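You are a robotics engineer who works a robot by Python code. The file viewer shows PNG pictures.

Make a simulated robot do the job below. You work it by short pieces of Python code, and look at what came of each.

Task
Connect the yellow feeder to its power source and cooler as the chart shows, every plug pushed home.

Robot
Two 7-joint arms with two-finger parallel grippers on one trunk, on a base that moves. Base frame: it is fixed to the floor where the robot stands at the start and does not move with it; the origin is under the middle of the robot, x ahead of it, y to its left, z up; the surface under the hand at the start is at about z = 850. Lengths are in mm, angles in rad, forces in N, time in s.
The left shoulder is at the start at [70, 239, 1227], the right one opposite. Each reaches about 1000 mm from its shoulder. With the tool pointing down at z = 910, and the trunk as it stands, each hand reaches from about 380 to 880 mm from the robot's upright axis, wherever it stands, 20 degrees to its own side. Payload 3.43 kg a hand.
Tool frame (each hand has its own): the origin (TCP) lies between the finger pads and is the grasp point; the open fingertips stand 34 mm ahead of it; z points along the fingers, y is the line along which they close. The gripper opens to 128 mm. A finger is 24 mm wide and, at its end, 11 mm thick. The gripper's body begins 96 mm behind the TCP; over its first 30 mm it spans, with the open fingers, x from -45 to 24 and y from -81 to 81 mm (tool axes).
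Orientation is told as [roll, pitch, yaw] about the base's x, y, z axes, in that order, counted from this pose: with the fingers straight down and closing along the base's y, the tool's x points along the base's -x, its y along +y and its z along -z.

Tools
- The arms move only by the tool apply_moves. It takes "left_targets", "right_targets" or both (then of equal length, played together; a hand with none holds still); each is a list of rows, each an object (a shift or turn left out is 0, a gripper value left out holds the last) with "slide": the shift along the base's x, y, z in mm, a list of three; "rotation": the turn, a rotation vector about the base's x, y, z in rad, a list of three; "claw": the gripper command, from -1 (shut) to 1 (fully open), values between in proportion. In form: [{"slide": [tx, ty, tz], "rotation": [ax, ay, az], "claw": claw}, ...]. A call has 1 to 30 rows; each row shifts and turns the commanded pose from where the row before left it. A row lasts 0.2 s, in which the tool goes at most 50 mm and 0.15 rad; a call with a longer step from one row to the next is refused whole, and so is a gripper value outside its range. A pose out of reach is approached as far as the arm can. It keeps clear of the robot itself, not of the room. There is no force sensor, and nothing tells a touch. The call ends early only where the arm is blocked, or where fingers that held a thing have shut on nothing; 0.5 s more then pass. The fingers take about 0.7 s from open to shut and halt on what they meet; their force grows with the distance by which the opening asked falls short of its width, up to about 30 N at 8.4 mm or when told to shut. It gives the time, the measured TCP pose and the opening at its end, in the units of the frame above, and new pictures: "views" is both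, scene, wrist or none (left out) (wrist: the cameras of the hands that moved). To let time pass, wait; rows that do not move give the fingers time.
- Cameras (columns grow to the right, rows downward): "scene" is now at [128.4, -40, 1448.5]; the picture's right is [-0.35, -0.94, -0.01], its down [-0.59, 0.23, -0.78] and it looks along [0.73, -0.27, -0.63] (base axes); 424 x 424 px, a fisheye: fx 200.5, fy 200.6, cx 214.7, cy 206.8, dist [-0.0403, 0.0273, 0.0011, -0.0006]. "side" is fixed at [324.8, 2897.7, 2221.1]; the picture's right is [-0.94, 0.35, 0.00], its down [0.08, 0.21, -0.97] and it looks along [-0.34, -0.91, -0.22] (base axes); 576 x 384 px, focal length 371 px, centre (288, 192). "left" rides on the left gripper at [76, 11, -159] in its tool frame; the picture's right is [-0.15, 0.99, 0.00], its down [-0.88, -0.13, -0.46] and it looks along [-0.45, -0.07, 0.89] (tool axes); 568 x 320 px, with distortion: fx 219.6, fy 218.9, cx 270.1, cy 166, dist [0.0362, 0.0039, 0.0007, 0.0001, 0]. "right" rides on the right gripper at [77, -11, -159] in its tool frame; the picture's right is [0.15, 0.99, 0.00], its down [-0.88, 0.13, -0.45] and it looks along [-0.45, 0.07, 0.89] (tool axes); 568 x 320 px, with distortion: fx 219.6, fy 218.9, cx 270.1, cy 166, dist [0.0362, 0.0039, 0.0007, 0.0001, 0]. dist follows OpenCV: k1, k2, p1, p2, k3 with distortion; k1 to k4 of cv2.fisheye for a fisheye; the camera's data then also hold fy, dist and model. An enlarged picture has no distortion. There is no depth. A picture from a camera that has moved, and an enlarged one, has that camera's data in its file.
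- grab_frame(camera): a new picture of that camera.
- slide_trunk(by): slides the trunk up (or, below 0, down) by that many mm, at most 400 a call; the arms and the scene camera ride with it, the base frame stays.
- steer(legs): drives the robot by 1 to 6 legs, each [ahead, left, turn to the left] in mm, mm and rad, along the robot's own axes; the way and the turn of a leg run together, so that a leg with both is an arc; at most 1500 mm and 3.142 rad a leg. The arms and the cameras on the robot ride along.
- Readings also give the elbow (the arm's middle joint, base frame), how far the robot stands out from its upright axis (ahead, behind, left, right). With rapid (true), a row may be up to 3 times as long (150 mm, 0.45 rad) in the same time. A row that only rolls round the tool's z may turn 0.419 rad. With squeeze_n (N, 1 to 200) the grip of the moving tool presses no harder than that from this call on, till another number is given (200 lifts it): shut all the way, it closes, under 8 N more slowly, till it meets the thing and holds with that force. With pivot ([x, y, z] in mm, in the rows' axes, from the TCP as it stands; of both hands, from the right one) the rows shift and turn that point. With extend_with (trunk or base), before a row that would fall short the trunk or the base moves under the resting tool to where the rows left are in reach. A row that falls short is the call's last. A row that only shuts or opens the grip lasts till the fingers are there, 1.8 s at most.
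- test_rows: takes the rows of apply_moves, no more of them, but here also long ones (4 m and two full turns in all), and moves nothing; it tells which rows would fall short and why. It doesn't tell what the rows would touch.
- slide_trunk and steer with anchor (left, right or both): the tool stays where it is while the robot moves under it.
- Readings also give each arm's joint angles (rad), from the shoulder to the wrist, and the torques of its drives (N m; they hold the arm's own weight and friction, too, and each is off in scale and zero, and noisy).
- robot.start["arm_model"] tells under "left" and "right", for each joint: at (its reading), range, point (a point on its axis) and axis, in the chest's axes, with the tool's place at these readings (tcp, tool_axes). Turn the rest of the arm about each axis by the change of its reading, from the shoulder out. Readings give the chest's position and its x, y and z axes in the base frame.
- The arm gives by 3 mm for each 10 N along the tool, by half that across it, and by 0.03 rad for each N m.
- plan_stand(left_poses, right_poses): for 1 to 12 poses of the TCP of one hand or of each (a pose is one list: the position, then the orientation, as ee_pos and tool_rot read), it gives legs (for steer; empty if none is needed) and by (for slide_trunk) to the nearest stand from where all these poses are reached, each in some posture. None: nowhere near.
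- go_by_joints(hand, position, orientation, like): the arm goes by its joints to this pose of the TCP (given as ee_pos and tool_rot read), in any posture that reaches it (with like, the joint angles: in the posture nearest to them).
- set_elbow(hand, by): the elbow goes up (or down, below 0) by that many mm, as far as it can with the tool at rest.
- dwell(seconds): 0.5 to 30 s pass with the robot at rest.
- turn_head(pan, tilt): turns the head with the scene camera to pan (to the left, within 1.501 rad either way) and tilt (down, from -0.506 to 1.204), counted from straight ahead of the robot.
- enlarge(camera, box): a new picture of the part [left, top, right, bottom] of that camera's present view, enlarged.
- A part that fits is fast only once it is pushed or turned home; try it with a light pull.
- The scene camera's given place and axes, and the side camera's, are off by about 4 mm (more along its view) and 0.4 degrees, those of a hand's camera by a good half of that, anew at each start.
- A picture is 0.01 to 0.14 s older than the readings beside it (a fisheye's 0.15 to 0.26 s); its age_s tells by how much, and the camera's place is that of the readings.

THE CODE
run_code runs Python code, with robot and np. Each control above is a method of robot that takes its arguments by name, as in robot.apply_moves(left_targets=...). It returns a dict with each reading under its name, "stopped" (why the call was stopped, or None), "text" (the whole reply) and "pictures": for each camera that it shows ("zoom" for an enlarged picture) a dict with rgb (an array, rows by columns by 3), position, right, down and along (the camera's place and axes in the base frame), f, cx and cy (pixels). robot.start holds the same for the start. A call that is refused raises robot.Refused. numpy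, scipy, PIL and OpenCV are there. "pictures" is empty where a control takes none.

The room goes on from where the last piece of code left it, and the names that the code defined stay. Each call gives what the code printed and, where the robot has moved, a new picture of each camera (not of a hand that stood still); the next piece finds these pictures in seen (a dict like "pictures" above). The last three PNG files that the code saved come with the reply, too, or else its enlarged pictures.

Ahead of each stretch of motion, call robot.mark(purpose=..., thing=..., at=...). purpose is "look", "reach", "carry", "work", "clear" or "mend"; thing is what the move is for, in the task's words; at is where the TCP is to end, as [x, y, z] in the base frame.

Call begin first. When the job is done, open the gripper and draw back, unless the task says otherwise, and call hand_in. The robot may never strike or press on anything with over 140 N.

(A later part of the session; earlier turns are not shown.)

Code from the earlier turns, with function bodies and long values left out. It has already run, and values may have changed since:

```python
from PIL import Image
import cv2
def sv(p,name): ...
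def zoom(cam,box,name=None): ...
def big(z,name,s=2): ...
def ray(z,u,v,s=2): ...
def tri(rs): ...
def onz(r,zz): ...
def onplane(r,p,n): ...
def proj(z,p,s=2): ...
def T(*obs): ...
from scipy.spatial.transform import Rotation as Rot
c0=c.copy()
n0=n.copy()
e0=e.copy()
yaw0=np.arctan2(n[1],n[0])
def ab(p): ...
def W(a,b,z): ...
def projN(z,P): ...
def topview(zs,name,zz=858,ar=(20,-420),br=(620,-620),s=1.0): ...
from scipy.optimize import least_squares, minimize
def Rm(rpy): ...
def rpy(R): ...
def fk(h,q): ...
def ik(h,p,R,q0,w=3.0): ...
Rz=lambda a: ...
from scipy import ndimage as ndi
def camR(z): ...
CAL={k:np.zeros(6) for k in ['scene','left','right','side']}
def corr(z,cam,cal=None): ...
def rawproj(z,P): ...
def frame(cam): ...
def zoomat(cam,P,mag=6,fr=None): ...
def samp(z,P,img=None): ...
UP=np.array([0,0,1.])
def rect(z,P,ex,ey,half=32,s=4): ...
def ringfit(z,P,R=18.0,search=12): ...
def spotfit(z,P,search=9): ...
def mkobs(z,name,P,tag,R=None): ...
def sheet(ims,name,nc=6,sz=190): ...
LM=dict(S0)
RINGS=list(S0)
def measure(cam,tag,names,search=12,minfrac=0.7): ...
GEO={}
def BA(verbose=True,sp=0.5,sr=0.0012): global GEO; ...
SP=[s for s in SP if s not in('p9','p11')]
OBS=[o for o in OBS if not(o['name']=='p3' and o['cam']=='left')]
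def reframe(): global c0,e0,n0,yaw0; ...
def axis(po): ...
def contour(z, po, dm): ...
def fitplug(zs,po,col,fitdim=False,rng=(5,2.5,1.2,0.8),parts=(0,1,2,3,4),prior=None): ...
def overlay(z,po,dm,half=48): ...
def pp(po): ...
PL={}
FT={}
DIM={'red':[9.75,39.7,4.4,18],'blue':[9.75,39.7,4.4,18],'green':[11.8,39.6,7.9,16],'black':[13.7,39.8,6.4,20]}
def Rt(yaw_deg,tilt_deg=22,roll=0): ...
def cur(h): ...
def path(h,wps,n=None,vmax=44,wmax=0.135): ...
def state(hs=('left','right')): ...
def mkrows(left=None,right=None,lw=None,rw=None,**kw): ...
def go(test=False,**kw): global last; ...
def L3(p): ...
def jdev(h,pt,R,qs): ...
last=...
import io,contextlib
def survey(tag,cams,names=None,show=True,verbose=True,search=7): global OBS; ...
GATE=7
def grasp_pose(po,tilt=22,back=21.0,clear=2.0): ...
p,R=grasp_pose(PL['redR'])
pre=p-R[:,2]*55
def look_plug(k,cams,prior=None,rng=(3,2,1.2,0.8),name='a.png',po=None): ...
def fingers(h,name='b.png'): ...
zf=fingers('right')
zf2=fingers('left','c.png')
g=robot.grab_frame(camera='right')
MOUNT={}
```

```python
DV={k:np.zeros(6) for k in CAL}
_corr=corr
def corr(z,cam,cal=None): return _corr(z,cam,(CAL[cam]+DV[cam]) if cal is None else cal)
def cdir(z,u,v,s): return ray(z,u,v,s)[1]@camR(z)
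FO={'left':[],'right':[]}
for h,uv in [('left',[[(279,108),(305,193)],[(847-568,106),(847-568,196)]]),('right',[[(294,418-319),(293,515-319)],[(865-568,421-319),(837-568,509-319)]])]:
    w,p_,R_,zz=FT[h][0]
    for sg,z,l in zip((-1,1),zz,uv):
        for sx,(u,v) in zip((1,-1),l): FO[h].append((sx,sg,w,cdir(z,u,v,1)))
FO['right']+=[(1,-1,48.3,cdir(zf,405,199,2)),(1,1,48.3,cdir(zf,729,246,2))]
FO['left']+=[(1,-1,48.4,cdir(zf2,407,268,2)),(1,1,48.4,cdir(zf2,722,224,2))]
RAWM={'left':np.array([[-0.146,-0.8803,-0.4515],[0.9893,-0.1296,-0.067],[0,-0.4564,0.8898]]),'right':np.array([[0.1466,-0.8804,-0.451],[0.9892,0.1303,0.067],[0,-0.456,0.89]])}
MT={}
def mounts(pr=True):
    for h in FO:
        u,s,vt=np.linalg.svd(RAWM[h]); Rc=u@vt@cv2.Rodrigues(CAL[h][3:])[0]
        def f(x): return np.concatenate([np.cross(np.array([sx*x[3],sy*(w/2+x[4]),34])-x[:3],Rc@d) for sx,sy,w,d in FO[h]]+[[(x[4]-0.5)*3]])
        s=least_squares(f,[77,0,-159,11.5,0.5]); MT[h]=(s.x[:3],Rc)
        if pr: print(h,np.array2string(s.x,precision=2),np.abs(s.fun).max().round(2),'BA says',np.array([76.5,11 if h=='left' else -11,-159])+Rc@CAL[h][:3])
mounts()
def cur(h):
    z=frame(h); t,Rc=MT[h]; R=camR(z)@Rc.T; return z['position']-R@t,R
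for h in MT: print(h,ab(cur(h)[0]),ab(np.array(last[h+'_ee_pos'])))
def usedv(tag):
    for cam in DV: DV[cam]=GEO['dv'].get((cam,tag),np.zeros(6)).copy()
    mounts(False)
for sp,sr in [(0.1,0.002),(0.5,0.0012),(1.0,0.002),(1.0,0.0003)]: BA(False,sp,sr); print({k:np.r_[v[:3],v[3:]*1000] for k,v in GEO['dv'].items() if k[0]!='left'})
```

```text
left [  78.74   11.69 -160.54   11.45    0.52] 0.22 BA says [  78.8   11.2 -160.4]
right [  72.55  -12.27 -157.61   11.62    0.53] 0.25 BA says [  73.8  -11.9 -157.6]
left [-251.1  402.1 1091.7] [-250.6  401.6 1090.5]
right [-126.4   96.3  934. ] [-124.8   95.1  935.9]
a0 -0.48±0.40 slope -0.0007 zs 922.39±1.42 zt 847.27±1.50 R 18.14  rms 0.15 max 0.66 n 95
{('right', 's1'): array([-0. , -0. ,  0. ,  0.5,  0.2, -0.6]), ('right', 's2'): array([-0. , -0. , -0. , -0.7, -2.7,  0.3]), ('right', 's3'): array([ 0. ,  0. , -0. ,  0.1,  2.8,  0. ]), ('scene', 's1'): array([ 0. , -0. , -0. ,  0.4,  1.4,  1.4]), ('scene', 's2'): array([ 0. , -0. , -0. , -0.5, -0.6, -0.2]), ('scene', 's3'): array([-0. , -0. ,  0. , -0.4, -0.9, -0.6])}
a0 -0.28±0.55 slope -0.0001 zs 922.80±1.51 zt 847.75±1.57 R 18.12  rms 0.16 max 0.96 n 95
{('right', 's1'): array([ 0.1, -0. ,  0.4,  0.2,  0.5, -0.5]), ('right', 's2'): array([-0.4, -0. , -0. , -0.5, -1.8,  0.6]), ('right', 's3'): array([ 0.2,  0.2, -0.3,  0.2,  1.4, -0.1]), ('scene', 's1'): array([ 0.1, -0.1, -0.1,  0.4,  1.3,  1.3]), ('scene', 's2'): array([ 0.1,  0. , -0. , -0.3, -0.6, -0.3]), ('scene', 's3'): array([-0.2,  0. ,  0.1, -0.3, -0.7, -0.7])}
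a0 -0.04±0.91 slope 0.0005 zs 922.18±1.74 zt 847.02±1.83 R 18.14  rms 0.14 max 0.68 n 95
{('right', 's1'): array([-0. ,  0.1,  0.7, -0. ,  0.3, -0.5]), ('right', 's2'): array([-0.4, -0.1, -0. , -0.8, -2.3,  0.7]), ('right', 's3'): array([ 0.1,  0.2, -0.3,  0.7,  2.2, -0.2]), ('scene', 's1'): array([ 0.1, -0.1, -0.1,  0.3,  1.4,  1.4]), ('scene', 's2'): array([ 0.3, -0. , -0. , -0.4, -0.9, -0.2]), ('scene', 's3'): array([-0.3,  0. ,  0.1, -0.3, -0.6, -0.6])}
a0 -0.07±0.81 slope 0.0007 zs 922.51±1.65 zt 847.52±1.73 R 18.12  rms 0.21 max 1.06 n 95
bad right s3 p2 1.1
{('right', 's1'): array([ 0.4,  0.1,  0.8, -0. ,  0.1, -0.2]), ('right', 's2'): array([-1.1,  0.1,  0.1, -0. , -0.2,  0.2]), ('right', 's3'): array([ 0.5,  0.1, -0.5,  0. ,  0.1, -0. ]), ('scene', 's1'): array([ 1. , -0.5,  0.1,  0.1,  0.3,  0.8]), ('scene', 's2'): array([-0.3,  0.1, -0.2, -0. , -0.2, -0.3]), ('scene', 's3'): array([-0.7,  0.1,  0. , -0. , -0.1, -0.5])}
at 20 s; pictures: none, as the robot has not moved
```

```python
def BA(verbose=True,sp=0.7,sr=0.002):
    global GEO,OBS
    tags=list(dict.fromkeys(o['tag'] for o in OBS)); keep=set(tags[:5]+tags[-5:]); O=[o for o in OBS if o['tag'] in keep]
    cams=['scene','left','right','side']; views=list(dict.fromkeys((o['cam'],o['tag']) for o in O)); vi={v:i for i,v in enumerate(views)}
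    names=RINGS+SP; ni={n:i for i,n in enumerate(names)}
    oc=np.array([cams.index(o['cam']) for o in O]); ov=np.array([vi[(o['cam'],o['tag'])] for o in O]); on=np.array([ni[o['name']] for o in O])
    oo=np.array([o['o'] for o in O]); oR=np.array([o['R'] for o in O]); od=np.array([o['d'] for o in O]); oa=np.array([o['ang'] or 0 for o in O])
    nr=len(RINGS); ns=len(SP); bn=np.array([480,390,300,135,45,-45,-135,-310,-410.])
    x0=np.r_[np.concatenate([CAL[k] for k in cams]),0,0,922,847,18,[ab(LM[k])[1] for k in RINGS],np.array([ab(LM[k])[:2] for k in SP]).ravel(),np.zeros(6*len(views))]
    def un(x):
        cal=x[:24].reshape(4,6); a0,sl,zs,zt,Rr=x[24:29]; b=x[29:29+nr]; s=x[29+nr:29+nr+2*ns].reshape(-1,2); dv=x[29+nr+2*ns:].reshape(-1,6)
        A=np.r_[np.c_[a0+sl*b,b,np.full(nr,zs)],np.c_[s,np.full(ns,zt)]]
        P=c0+A[:,:1]*n0+A[:,1:2]*e0; P[:,2]=A[:,2]
        return cal,P,dv,Rr,b
    pr=np.array([[4,4,5,.007,.007,.007],[2,2,2.5,.004,.004,.004],[2,2,2.5,.004,.004,.004],[4,4,5,.007,.007,.007]])
    def res(x,full=False):
        cal,P,dv,Rr,b=un(x); d=cal[oc]+dv[ov]
        q=np.einsum('ni,nij->nj',P[on]-oo,oR)-d[:,:3]; q=Rot.from_rotvec(-d[:,3:]).apply(q); L=np.linalg.norm(q,axis=1)
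        er=(q-od*L[:,None]); sg=np.where(on<nr,0.05+0.00015*L,0.12+0.0003*L)
        if full: return np.linalg.norm(er,axis=1)
        rr=er/sg[:,None]; nn=np.linalg.norm(rr,axis=1,keepdims=True)+1e-9; rr=rr/nn*2.5*np.sqrt(np.log1p((nn/2.5)**2))
        db=b-bn
        return np.r_[rr.ravel(),np.where(oa>0,(oa*L-Rr)/(0.06+0.0002*L),0),(cal/pr).ravel(),(dv/[sp,sp,sp,sr,sr,sr]).ravel(),(db-db.mean())/0.15,(x-x0)[29:29+nr+2*ns]/100]
    s=least_squares(res,x0,x_scale='jac'); cal,P,dv,Rr,b=un(s.x)
    for i,k in enumerate(cams): CAL[k]=cal[i].copy()
    for k in names: LM[k]=P[ni[k]].copy()
    GEO=dict(a0=s.x[24],sl=s.x[25],zs=s.x[26],zt=s.x[27],R=Rr,dv={v:dv[vi[v]] for v in views})
    er=res(s.x,True); reframe(); usedv(tags[-1])
    print('BA a0 %.2f slope %.4f zs %.2f zt %.2f R %.2f  rms %.2f max %.2f'%(*s.x[24:29],np.sqrt((er**2).mean()),er.max()),{v[0]:([o['name'] for o in O if (o['cam'],o['tag'])==v] if v[0]!='scene' else '',np.r_[dv[vi[v],:3],dv[vi[v],3:]*1000]) for v in views if v[1]==tags[-1]})
    bad=[id(o) for o,e_ in zip(O,er) if e_>0.8]; OBS=[o for o in OBS if id(o) not in bad]
    return er
BA(); mounts(); state(['right'])
def ontable(k): return lambda x:[(x[2]-20*np.sin(x[4])-GEO['zt']-DIM[k[:-1]][0])/.4,x[4]/.015]
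zs=look_plug('redR',['right','scene'],prior=ontable('redR'))
p,R=grasp_pose(PL['redR']); print(ab(p))
robot.mark(purpose='reach',thing='right plug of the red lead',at=L3(p))
go(right=[(p,R)],vmax=25)
survey('s4',['scene','right'],show=False,verbose=False); state(['right'])
zs=look_plug('redR',['right'],prior=ontable('redR'))
def inhand(h,k):
    p,R=cur(h); po=PL[k]; F=(po[:3]-p)@R; a=axis(po)@R
    print('in hand: front',F,'mid',F-20*a,'tilt %.1f side %.1f'%(np.degrees(np.arctan2(a[2],-a[0])),np.degrees(np.arcsin(a[1]))),'finger clearance %.1f'%((p+R@[12,0,34])[2]-GEO['zt'])); return F,a
inhand('right','redR')
big(zoomat('scene',PL['redR'][:3],6),'b.png')
```

```text
BA a0 -0.38 slope -0.0000 zs 923.61 zt 848.63 R 18.09  rms 0.16 max 0.98 {'scene': ('', array([-0.2,  0. ,  0.1, -0.4, -0.7, -0.6])), 'right': (['power', 'control', 'p0', 'p2', 'p5', 'p10'], array([-0.1,  0.5, -0.3,  0.5,  1.8, -0.1]))}
left [  78.76   11.73 -160.52   11.45    0.52] 0.22 BA says [  78.5   10.8 -160.5]
right [  72.52  -12.3  -157.62   11.62    0.53] 0.25 BA says [  73.3  -11.6 -157.8]
right ab [-125.5   96.5  934.8] rpy [ -0.31 -22.26 -90.65] w 48.3 q [ 1.65 -0.22 -1.94  1.09 -1.42  1.64 -0.28] elbow [-254.6 -114.8 1248.9]
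t 19.6 stopped None chest [132.8, -157.5, 1226.9]
redR ab [-124.6   40.4  858.4] yaw -88.9 pitch -1.1
[-125.3   72.6  886.6]
right ab [-123.8   71.9  887.8] rpy [  0.12 -21.78 -88.99] w 48.3 q [ 1.6  -0.17 -1.99  1.16 -1.48  1.56 -0.28] elbow [-251.6 -137.2 1225.6]
t 21.0 stopped None chest [132.8, -157.6, 1226.8]
BA a0 0.06 slope 0.0001 zs 923.77 zt 848.64 R 18.09  rms 0.91 max 7.11 {'scene': ('', array([-0.2, -0.1,  0.1, -0.5, -0.3, -0.4])), 'right': (['power', 'p0', 'p3', 'p5', 'p8', 'p10'], array([-0.5, -0.2, -0.5,  0.2,  0.4, -0.9]))}
right ab [-124.8   72.7  887.5] rpy [  0.02 -21.81 -88.98] w 48.3 q [ 1.6  -0.17 -1.99  1.16 -1.48  1.56 -0.28] elbow [-251.6 -137.  1225.6]
t 21.0 stopped None chest [132.8, -157.6, 1226.8]
redR ab [-124.6   40.   858.1] yaw -88.9 pitch -0.8
in hand: front [-19.4  -0.3  39.5] mid [-1.  -0.4 31.8] tilt 22.6 side 0.0 finger clearance 2.9
at 21 s; pictures: scene, right, side, a.png, b.png
```

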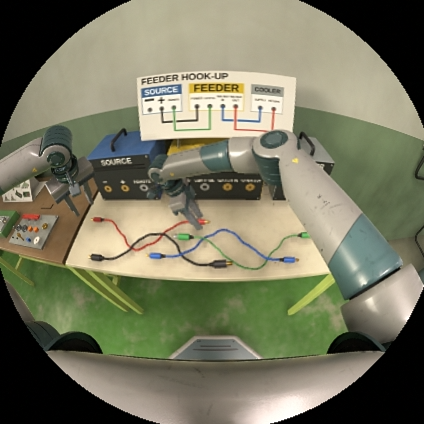

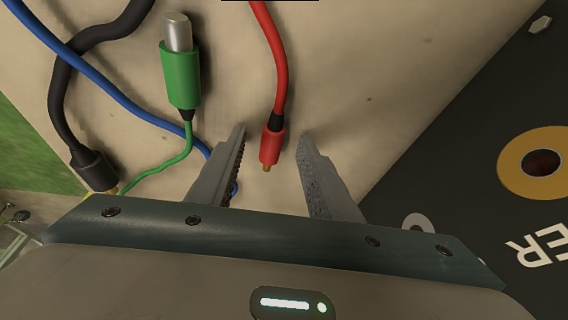

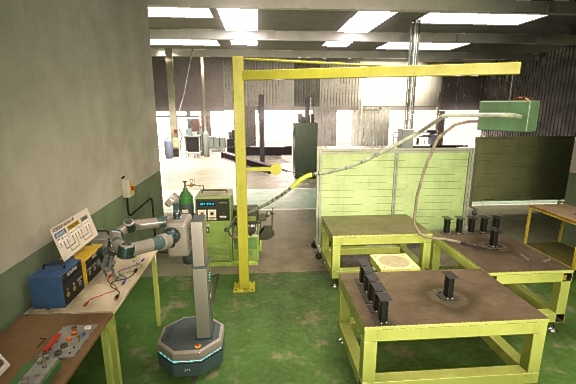

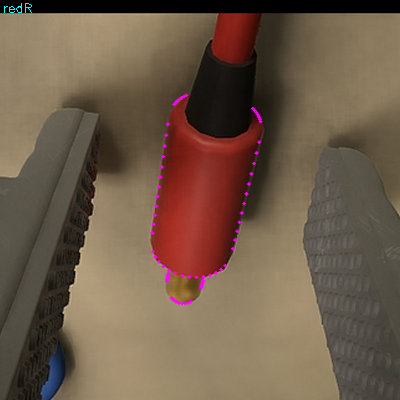

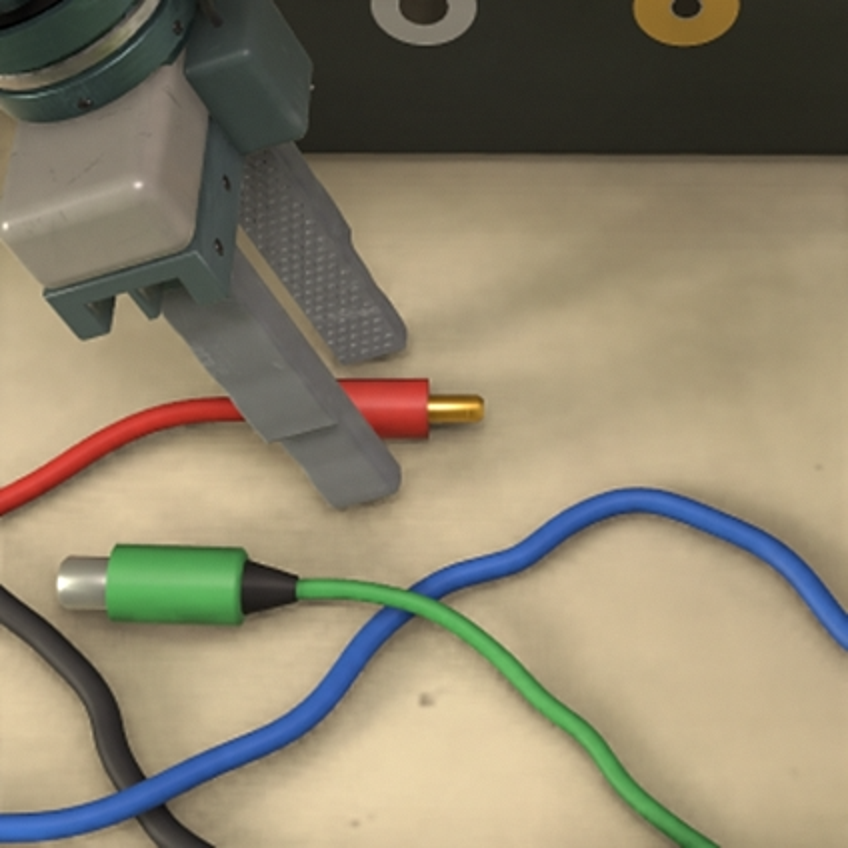

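```python
def grip(h,w,slide=(0,0,0)):
    global last
    last=robot.apply_moves(**{h+'_targets':[dict(slide=L3(slide),claw=float(w/64-1))]+([dict(claw=float(w/64-1))] if np.any(slide) else [])}); print('width',last[h+'_grip_width'],last['stopped'],last['t'])
grip('right',0,(0,0,-1.5))
PLt=PL['redR'].copy()
def topnow(name='c.png',s=1.0):
    fr=frame('scene'); zs=[zoomat('scene',W(a,b,850),4,fr) for a in(-80,-280) for b in (480,250,0,-250,-480)]
    topview(zs,name,zz=GEO['zt']+11,s=s,ar=(100,-400))
p_,R_=cur('right'); HOLD=((PL['redR'][:3]-p_)@R_,axis(PL['redR'])@R_)
def held(h,hold):
    p,R=cur(h); a=R@hold[1]; return np.r_[p+R@hold[0],np.arctan2(a[1],a[0]),np.arcsin(a[2])]
if 14<last['right_grip_width']<24:
    robot.mark(purpose='carry',thing='red plug to the cooler RETURN socket',at=L3(W(-70,-410,952)))
    go(right=[(W(-126,55,920),Rt(-89)),(W(-130,-130,945),Rt(-75))],vmax=35)
    zs=look_plug('redR',['right','scene'],po=held('right',HOLD)); inhand('right','redR')
topnow()
```

```text
width 18.2 None 21.6
right ab [-128.9 -130.9  944.9] rpy [  0.27 -22.14 -75.27] w 18.2 q [ 1.79  0.31 -2.05  1.74 -1.6   1.49 -0.43] elbow [-258.  -343.2 1303. ]
t 23.9 stopped None chest [133.6, -159.0, 1226.9]
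redR ab [-120.9 -161.4  917.9] yaw -75.2 pitch -1.4
in hand: front [-19.   -0.2  36.9] mid [-0.7 -0.2 28.9] tilt 23.5 side -0.1 finger clearance 60.3
at 24 s; pictures: scene, right, side, a.png, c.png
```

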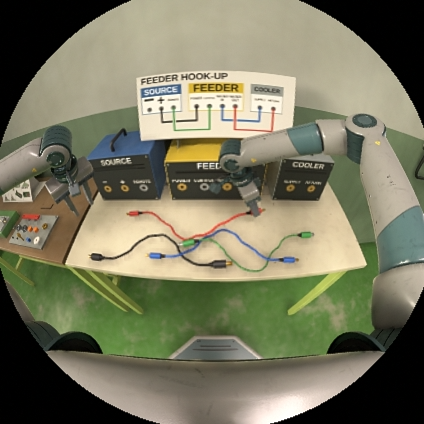

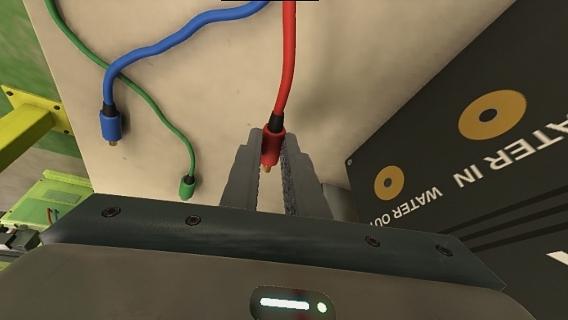

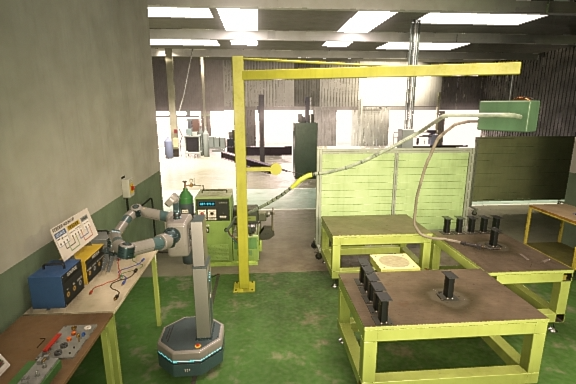

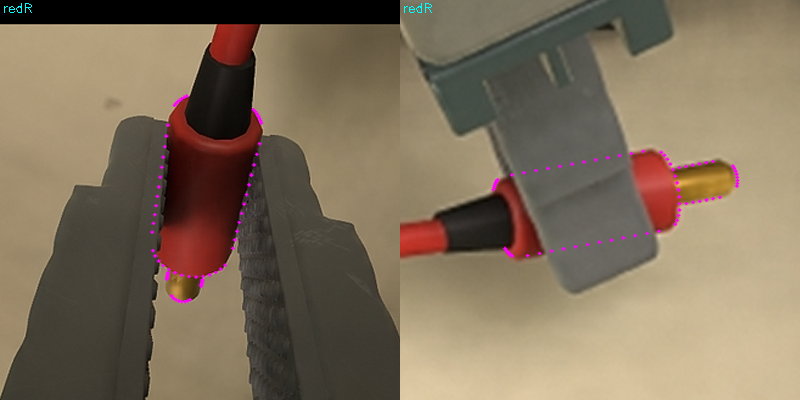

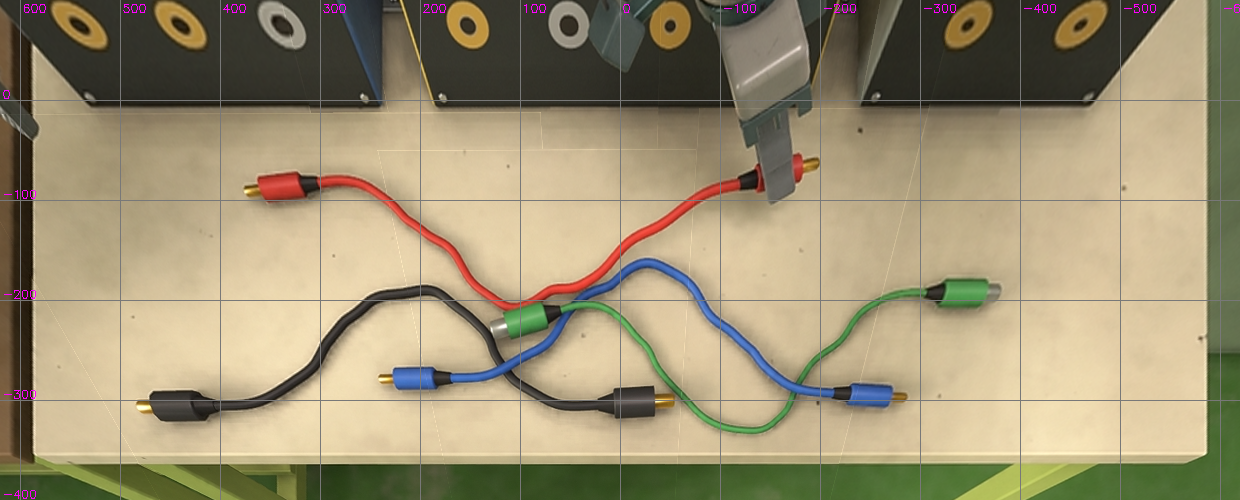

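```python
HOLD=inhand('right','redR')
def ins_pose(hold,sock,gap,dy=0,dz=0):
    # gap: distance of the plug body's front from the panel
    F,a=hold; tilt=np.degrees(np.arctan2(a[2],-a[0])); R=Rt(-np.degrees(np.arcsin(a[1])),tilt)
    return LM[sock]-n0*gap+e0*dy+UP*dz-R@F,R
p,R=ins_pose(HOLD,'return',18+16)
robot.mark(purpose='carry',thing='red plug to the cooler RETURN socket',at=L3(p))
wp=[(W(-165,-310,960),Rt(-45,23)),(W(-120,-402,956),Rt(-8,23.5)),(p,R)]
go(test=True,right=wp,vmax=36)
go(right=wp,vmax=36)
GATE=4
survey('s5',['scene','right'],show=False,verbose=False); state(['right'])
def holdprior(h,hold,sp=1.5,sa=0.03):
    p,R=cur(h)
    def f(x):
        F=(x[:3]-p)@R; a=axis(x)@R; m=F-20*a; m0=hold[0]-20*hold[1]
        return np.r_[(m-m0)/sp,(a-hold[1])/sa]
    return f
zs=look_plug('redR',['right','scene'],po=held('right',HOLD),prior=holdprior('right',HOLD),rng=(2,1.2,0.8)); inhand('right','redR')
print(ab(LM['return']))
topnow(); big(zoomat('right',LM['return']-10*n0,4),'b.png')
```

```text
in hand: front [-19.   -0.2  36.9] mid [-0.7 -0.2 28.9] tilt 23.5 side -0.1 finger clearance 60.3
14 every row is in reach
right ab [ -68.8 -412.1  950.7] rpy [ -0.25 -23.51   0.11] w 18.2 q [ 1.85  1.04 -2.13  1.79 -1.83  0.94 -2.27] elbow [-426.7 -595.8 1275.8]
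t 27.3 stopped None chest [130.8, -160.9, 1226.3]
BA a0 0.01 slope -0.0004 zs 923.91 zt 848.81 R 18.09  rms 0.13 max 0.34 {'scene': ('', array([-0. ,  0.1, -0.2, -0.2, -0.3,  0. ])), 'right': (['wout', 'supply', 'p2', 'p4', 'p8'], array([-0.1,  0.3, -0.5, -0.5,  0.5, -1.1]))}
right ab [ -67.5 -412.2  949.8] rpy [ -0.11 -23.54   0.4 ] w 18.2 q [ 1.85  1.04 -2.13  1.79 -1.83  0.94 -2.27] elbow [-426.9 -595.8 1275.8]
t 27.3 stopped None chest [130.8, -160.9, 1226.3]
redR ab [ -33.5 -412.2  922. ] yaw -0.2 pitch 0.6
in hand: front [-20.   -0.2  39. ] mid [-1.6  0.  31.2] tilt 22.9 side -0.6 finger clearance 65.0
[   0.  -410.1  923.9]
at 33 s; pictures: scene, right, side, a.png, c.png, b.png
```

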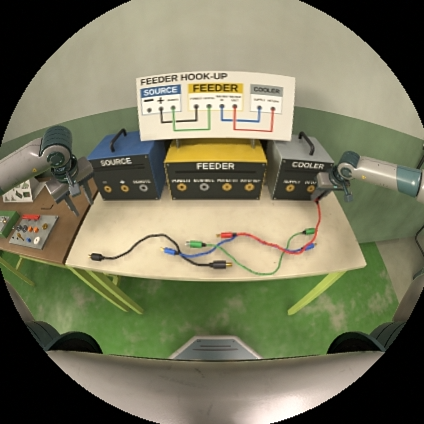

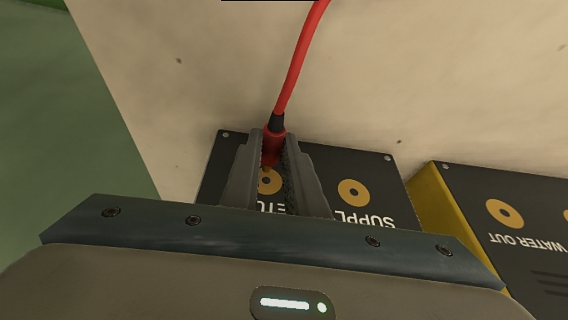

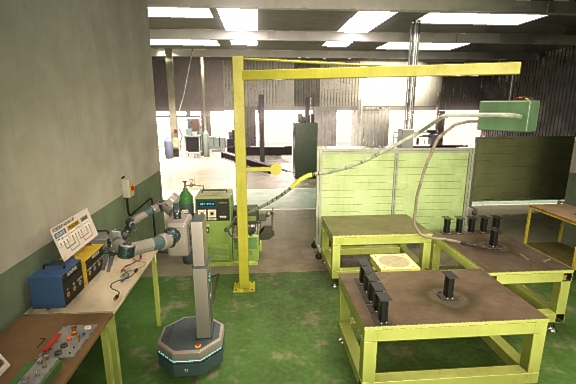

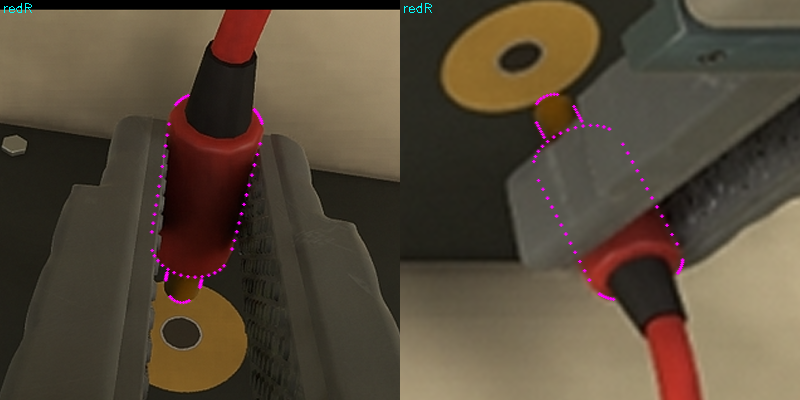

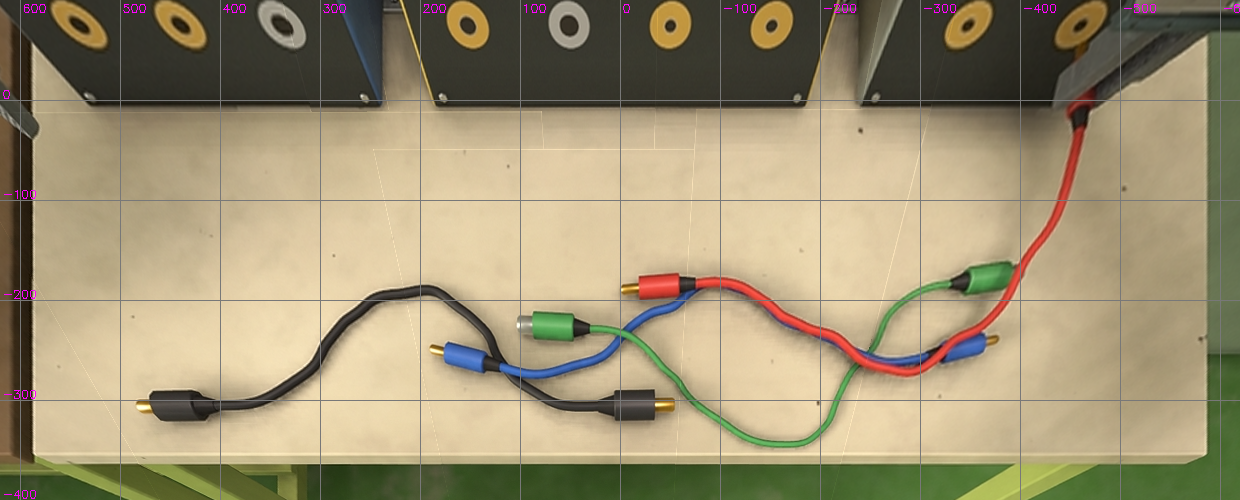

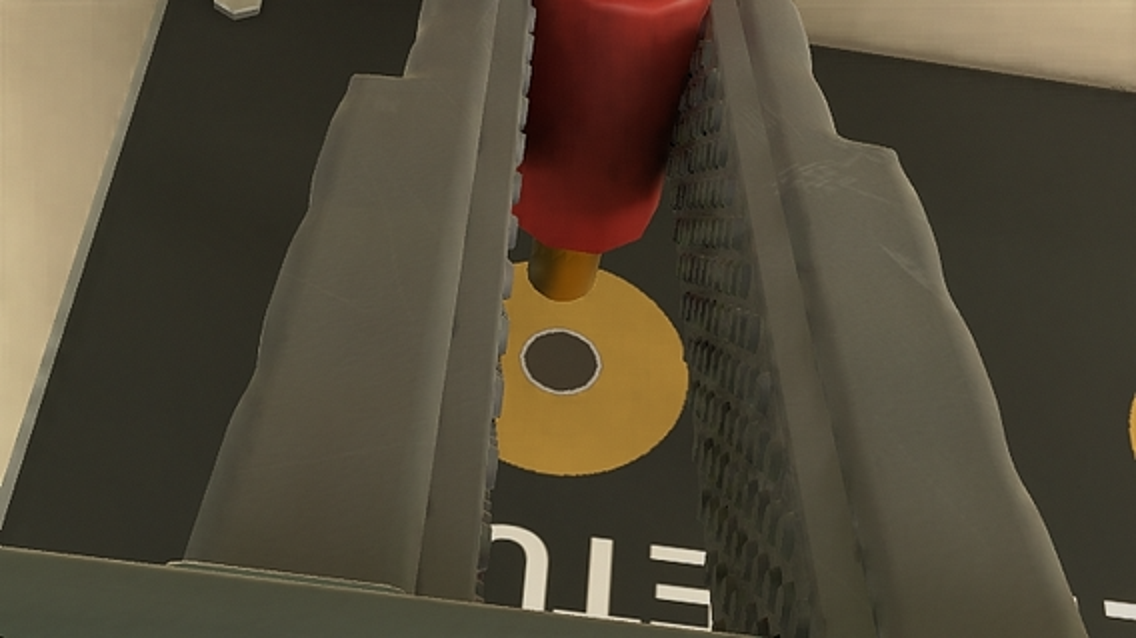

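```python
t_=np.radians(23.0); HOLD=(np.array([-19.7,-0.2,38.3]),np.array([-np.cos(t_),-0.005,np.sin(t_)]))
NS=[5]
def sv_(cams,names=None):
    NS[0]+=1
    for c_ in DV: DV[c_]=np.zeros(6)
    survey('s%d'%NS[0],cams,names=names,show=False,verbose=False)
def aim(h,k,sock,hold,name='b.png'):
    # where the plug's axis meets the panel, against the ring as this same picture shows it
    po=held(h,hold); a=axis(po); z=zoomat(h,LM[sock]-8*n0,4); f=ringfit(z,LM[sock],search=4)
    tip=po[:3]+a*DIM[k[:-1]][3]; d=ab(tip)-ab(LM[sock]); print('tip-socket',d,'ring seen off',ab(f['P'])-ab(LM[sock]),'R %.2f frac %.2f'%(f['R'],f['frac']),pp(po))
    im=cv2.resize(z['rgb'],None,fx=2,fy=2,interpolation=cv2.INTER_CUBIC); hit=onplane((tip,n0),LM[sock],n0)
    for an in np.linspace(0,6.28,40):
        cv2.circle(im,tuple(int(round(x)) for x in proj(z,hit+DIM[k[:-1]][2]*(np.cos(an)*e0+np.sin(an)*UP))),1,(0,255,255),-1)
        cv2.circle(im,tuple(int(round(x)) for x in proj(z,LM[sock]+18.1*(np.cos(an)*e0+np.sin(an)*UP))),1,(0,255,0),-1)
    P,_,I=contour(z,po,DIM[k[:-1]])
    for q in P[I>=0]: cv2.circle(im,tuple(int(round(x)) for x in proj(z,q)),1,(255,0,255),-1)
    Image.fromarray(im).save(name); return d
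sv_(['scene','right'])
p,R=ins_pose(HOLD,'return',18+3)
robot.mark(purpose='carry',thing='red plug to the cooler RETURN socket',at=L3(p))
go(right=[(p,R)],vmax=10)
sv_(['scene','right']); aim('right','redR','return',HOLD)
zs=look_plug('redR',['right','scene'],po=held('right',HOLD),prior=holdprior('right',HOLD),rng=(1.2,0.8)); inhand('right','redR')
print(last['right_joint torques'])
```

```text
BA a0 0.03 slope -0.0001 zs 923.93 zt 848.83 R 18.10  rms 0.13 max 0.35 {'scene': ('', array([ 0.1,  0. , -0.1, -0.2, -0.3, -0.1])), 'right': (['wout', 'supply', 'p2', 'p4', 'p8'], array([-0.1,  0.2, -0.4, -0.4,  0.5, -1. ]))}
right ab [ -55.4 -410.8  953.5] rpy [ -0.12 -22.99   0.32] w 18.2 q [ 1.84  1.01 -2.12  1.75 -1.79  0.94 -2.31] elbow [-417.  -584.2 1278.8]
t 40.8 stopped None chest [131.0, -160.8, 1226.3]
BA a0 0.11 slope 0.0004 zs 923.82 zt 848.72 R 18.10  rms 0.13 max 0.35 {'scene': ('', array([ 0. ,  0. , -0.1, -0.1, -0.2, -0. ])), 'right': (['wout', 'supply', 'p2', 'p4'], array([ 0.9, -0.1,  0.8,  0.2, -0.2,  0.6]))}
tip-socket [-3.5  0.5  0.5] ring seen off [-0.  -0.2  0.1] R 18.10 frac 0.38 ab [ -21.5 -409.5  924.4] yaw -0.1 pitch -0.0
redR ab [ -20.6 -409.5  923.6] yaw -0.5 pitch 0.2
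in hand: front [-20.2  -0.2  39.4] mid [-1.8  0.1 31.6] tilt 22.8 side -0.7 finger clearance 67.3
[21.0, -4.96, 10.98, -2.02, -0.48, -0.51, -0.22]
at 45 s; pictures: scene, right, side, b.png, a.png
```

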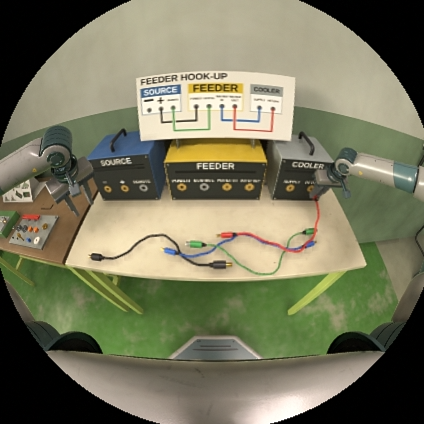

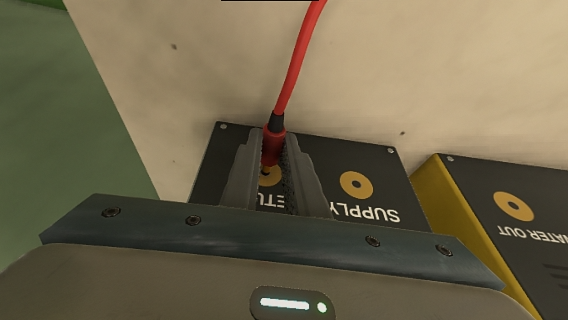

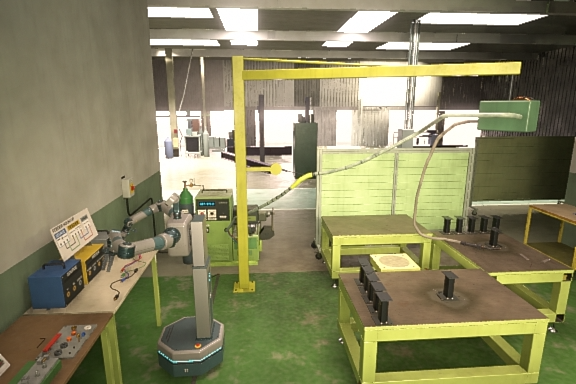

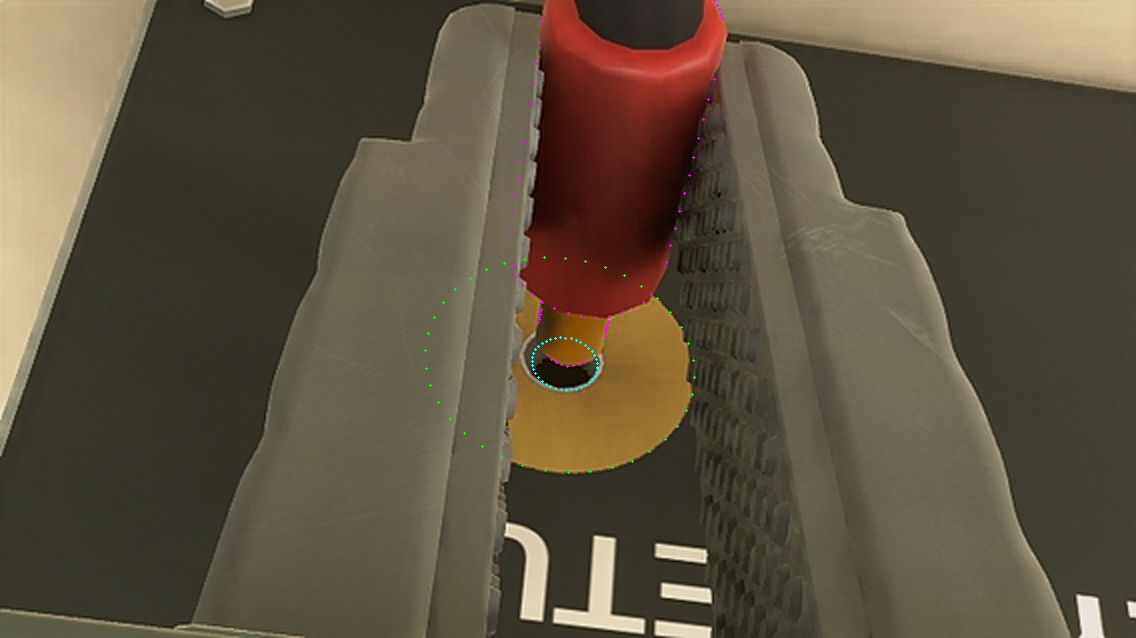

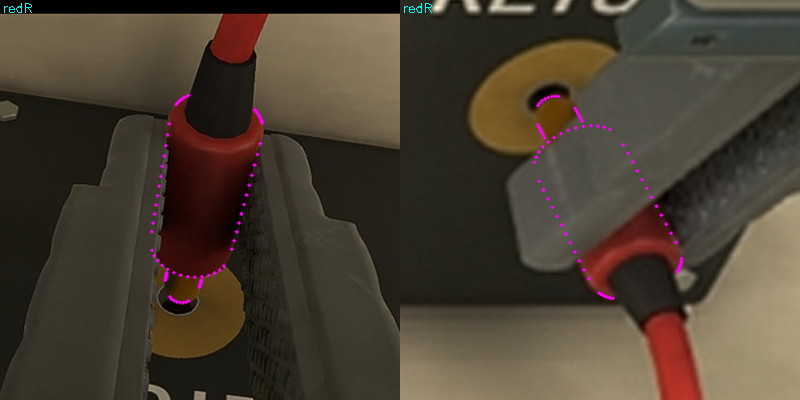

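```python
def jac(h,q):
    p,R,_=fk(h,q); g=p+R@[0,0,30]; J=[]
    for i in range(7):
        q2=np.array(q,float); q2[i]+=1e-4; p2,R2,_=fk(h,q2); J.append((p2+R2@[0,0,30]-g)/1e-4/1000)
    return np.array(J)
def force(h,t0):
    d=np.array(last[h+'_joint torques'])-t0; w=1/np.array([.6,.6,.4,.4,.12,.12,.1])
    F=np.linalg.lstsq(jac(h,last[h+'_joint angles'])*w[:,None],d*w,rcond=None)[0]; print('force by hand (ahead,left,up)',F,'dtau',d); return F
def slide(h,v,n):
    global last
    last=robot.apply_moves(**{h+'_targets':[dict(slide=L3(np.array(v)/n)) for i in range(n)]}); print('stopped',last['stopped'],'w',last[h+'_grip_width'],'t',last['t'])
tq0=np.array(last['right_joint torques'])
p,R=ins_pose(HOLD,'return',0)
robot.mark(purpose='work',thing='push the red plug home in RETURN',at=L3(p))
slide('right',n0*24.5-e0*0.4,5); force('right',tq0)
sv_(['scene','right']); aim('right','redR','return',HOLD)
zs=look_plug('redR',['right','scene'],po=held('right',HOLD),prior=holdprior('right',HOLD,3),rng=(2,1.2,0.8)); inhand('right','redR')
big(zoomat('side',LM['return']-20*n0,12),'c.png')
```

```text
stopped None w 18.2 t 47.2
force by hand (ahead,left,up) [11.7 -1.6  0.3] dtau [ 4.3 -0.   2.4 -3.5 -1.8 -1.9  0.1]
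BA a0 -0.05 slope -0.0001 zs 923.77 zt 848.69 R 18.10  rms 0.13 max 0.37 {'scene': ('', array([-0. ,  0.2, -0.5, -0.1, -0. ,  0.2])), 'right': (['wout', 'supply', 'p2', 'p4'], array([-0.3,  0.7, -0.5, -0.7, -0.6, -0. ]))}
tip-socket [16.8  0.   0.1] ring seen off [0.  3.3 4.9] R 19.04 frac 0.14 ab [  -1.2 -410.1  924.1] yaw 0.0 pitch -0.7
redR ab [  -0.9 -410.   924.2] yaw -0.3 pitch 1.0
in hand: front [-20.   -0.1  38.3] mid [-1.3  0.1 31. ] tilt 21.3 side -0.6 finger clearance 67.3
at 47 s; pictures: scene, right, side, b.png, a.png, c.png
```

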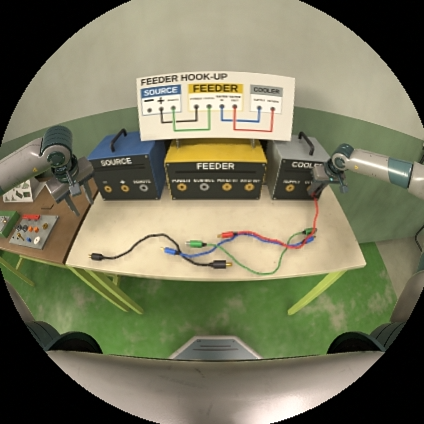

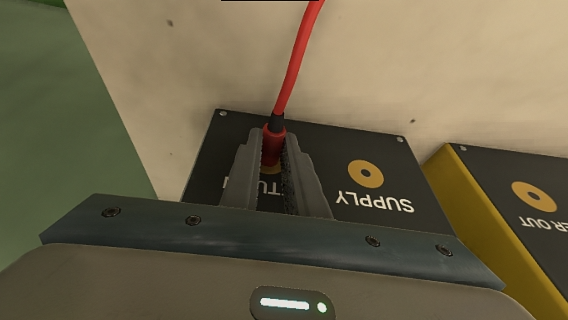

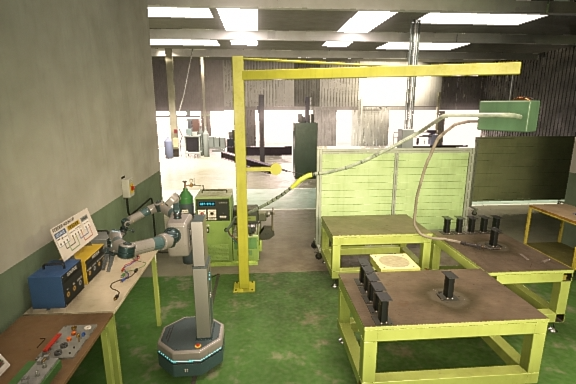

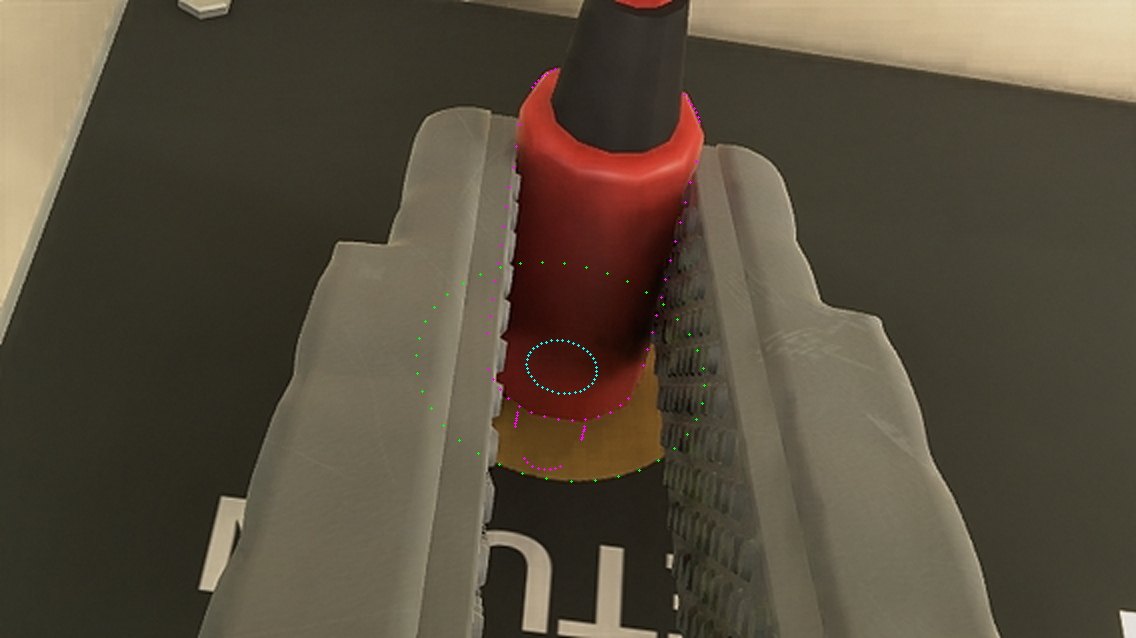

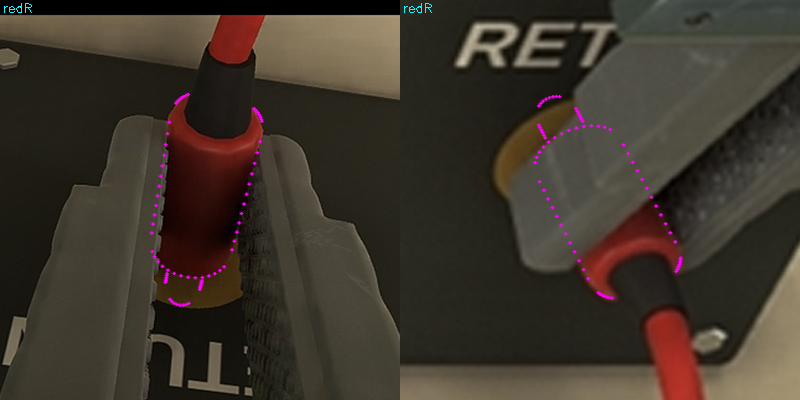

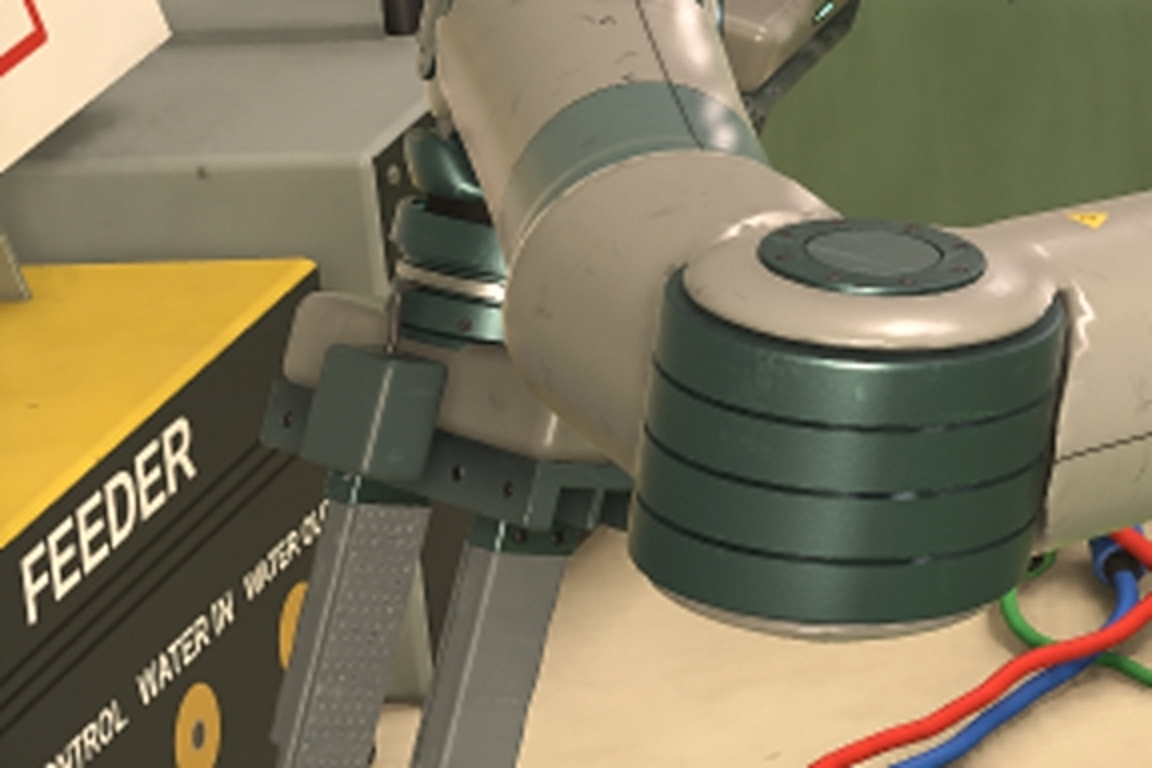

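```python
def gapview(h,k,sock):
    # gap from the top rim of the plug's front against the ring's top edge, in the hand picture
    z=zoomat(h,LM[sock]-8*n0,5); o=z['position']-LM[sock]; up=o-n0*(o@n0); tn=np.linalg.norm(up)/-(o@n0); up/=np.linalg.norm(up); sd=np.cross(n0,up)
    rs=np.arange(3,26,0.02); out=[]
    lab=cv2.cvtColor(z['rgb'],cv2.COLOR_RGB2LAB).astype(np.float32)
    an=np.linspace(-0.22,0.22,21); P=LM[sock]+rs[None,:,None]*(np.cos(an)[:,None,None]*up+np.sin(an)[:,None,None]*sd)
    pr=samp(z,P,lab).mean(0); g=np.linalg.norm(ndi.gaussian_filter1d(pr,8,axis=0,order=1),axis=1)
    Rb=DIM[k[:-1]][0]; m=(rs>16.5)&(rs<20); r2=rs[m][g[m].argmax()]; m=(rs<min(Rb+1.5,r2-1.5))&(rs>max(Rb-6,DIM[k[:-1]][2]+1.3)); r1=rs[m][g[m].argmax()]
    gap=(Rb-(r1-(r2-18.1)))/tn; print('rim %.2f ring %.2f -> gap %.2f'%(r1,r2,gap)); return gap,z
gapview('right','redR','return')
slide('right',n0*4,2); force('right',tq0)
sv_(['scene','right']); aim('right','redR','return',HOLD); g,z=gapview('right','redR','return')
```

```text
rim 8.64 ring 18.04 -> gap 1.15
stopped None w 18.2 t 48.0
force by hand (ahead,left,up) [16.  -0.6  0.8] dtau [ 6.3 -1.8  3.8 -4.2 -2.3 -2.9 -0. ]
BA a0 -0.02 slope 0.0002 zs 923.74 zt 848.67 R 18.10  rms 0.13 max 0.36 {'scene': ('', array([ 0. , -0.1,  0.5, -0.2, -0.4, -0.4])), 'right': (['wout', 'supply', 'p2', 'p4'], array([ 0.2,  0.2,  0.5, -1.2,  0.8, -0.8]))}
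tip-socket [17.9  0.  -0. ] ring seen off [0.  1.1 6.7] R 16.91 frac 0.13 ab [  -0.1 -410.   924.1] yaw -0.1 pitch -1.1
rim 9.60 ring 18.12 -> gap 0.18
at 48 s; pictures: scene, side, b.png
```

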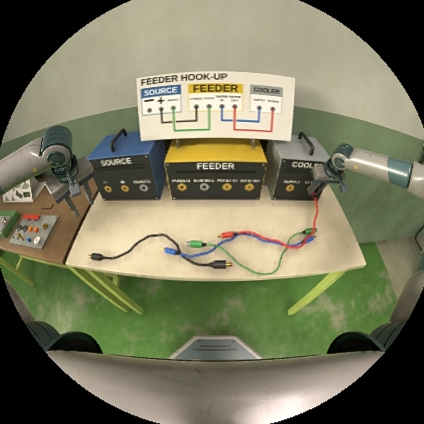

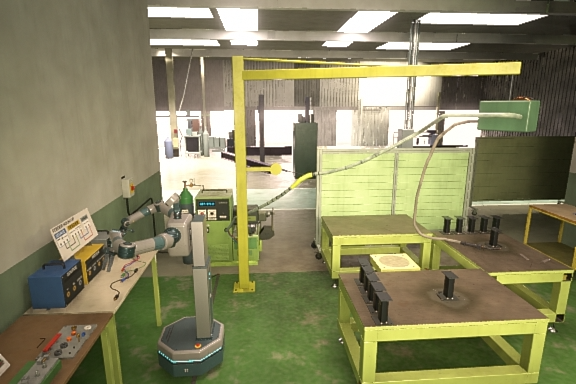

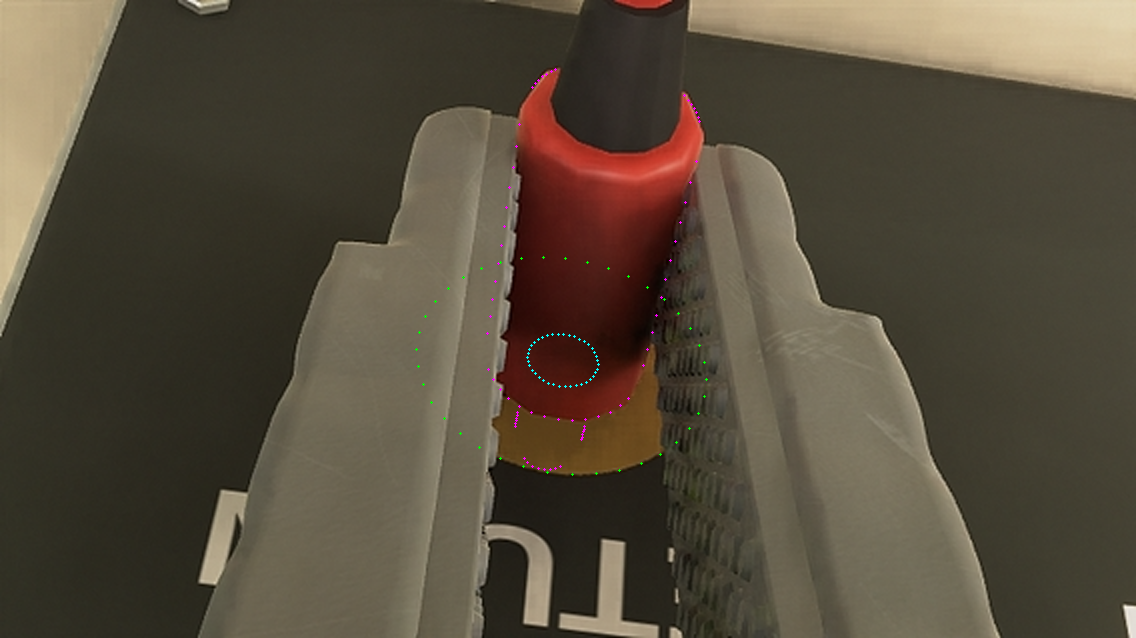

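```python
slide('right',n0*2.5,1); force('right',tq0); g,z=gapview('right','redR','return')
robot.mark(purpose='work',thing='light pull on the red plug in RETURN',at=L3(p-2*n0))
slide('right',-n0*11.5,3); force('right',tq0)
sv_(['scene','right']); aim('right','redR','return',HOLD); g,z=gapview('right','redR','return')
topnow()
```

```text
stopped None w 18.2 t 48.6
force by hand (ahead,left,up) [22.3 -1.7 -1.1] dtau [ 6.7 -2.6  4.7 -6.6 -3.1 -3.7 -0. ]
rim 9.54 ring 18.04 -> gap 0.16
stopped None w 18.2 t 49.6
force by hand (ahead,left,up) [-0.2 -0.4  3.3] dtau [ 3.2  1.3  0.4 -0.  -0.2 -0.3  0. ]
BA a0 0.09 slope -0.0000 zs 923.78 zt 848.71 R 18.11  rms 0.13 max 0.36 {'scene': ('', array([-0.2,  0.3, -1.4,  0.1, -0.1, -0.1])), 'right': (['wout', 'supply', 'p2', 'p4'], array([ 0.2, -0. , -0.8,  0. ,  1.1, -0.1]))}
tip-socket [17.9  0.1  0.1] ring seen off [-0.  -0.3  1. ] R 17.29 frac 0.26 ab [  -0.1 -410.   924. ] yaw -0.0 pitch -0.5
rim 9.50 ring 18.14 -> gap 0.32
at 50 s; pictures: scene, side, b.png, c.png
```

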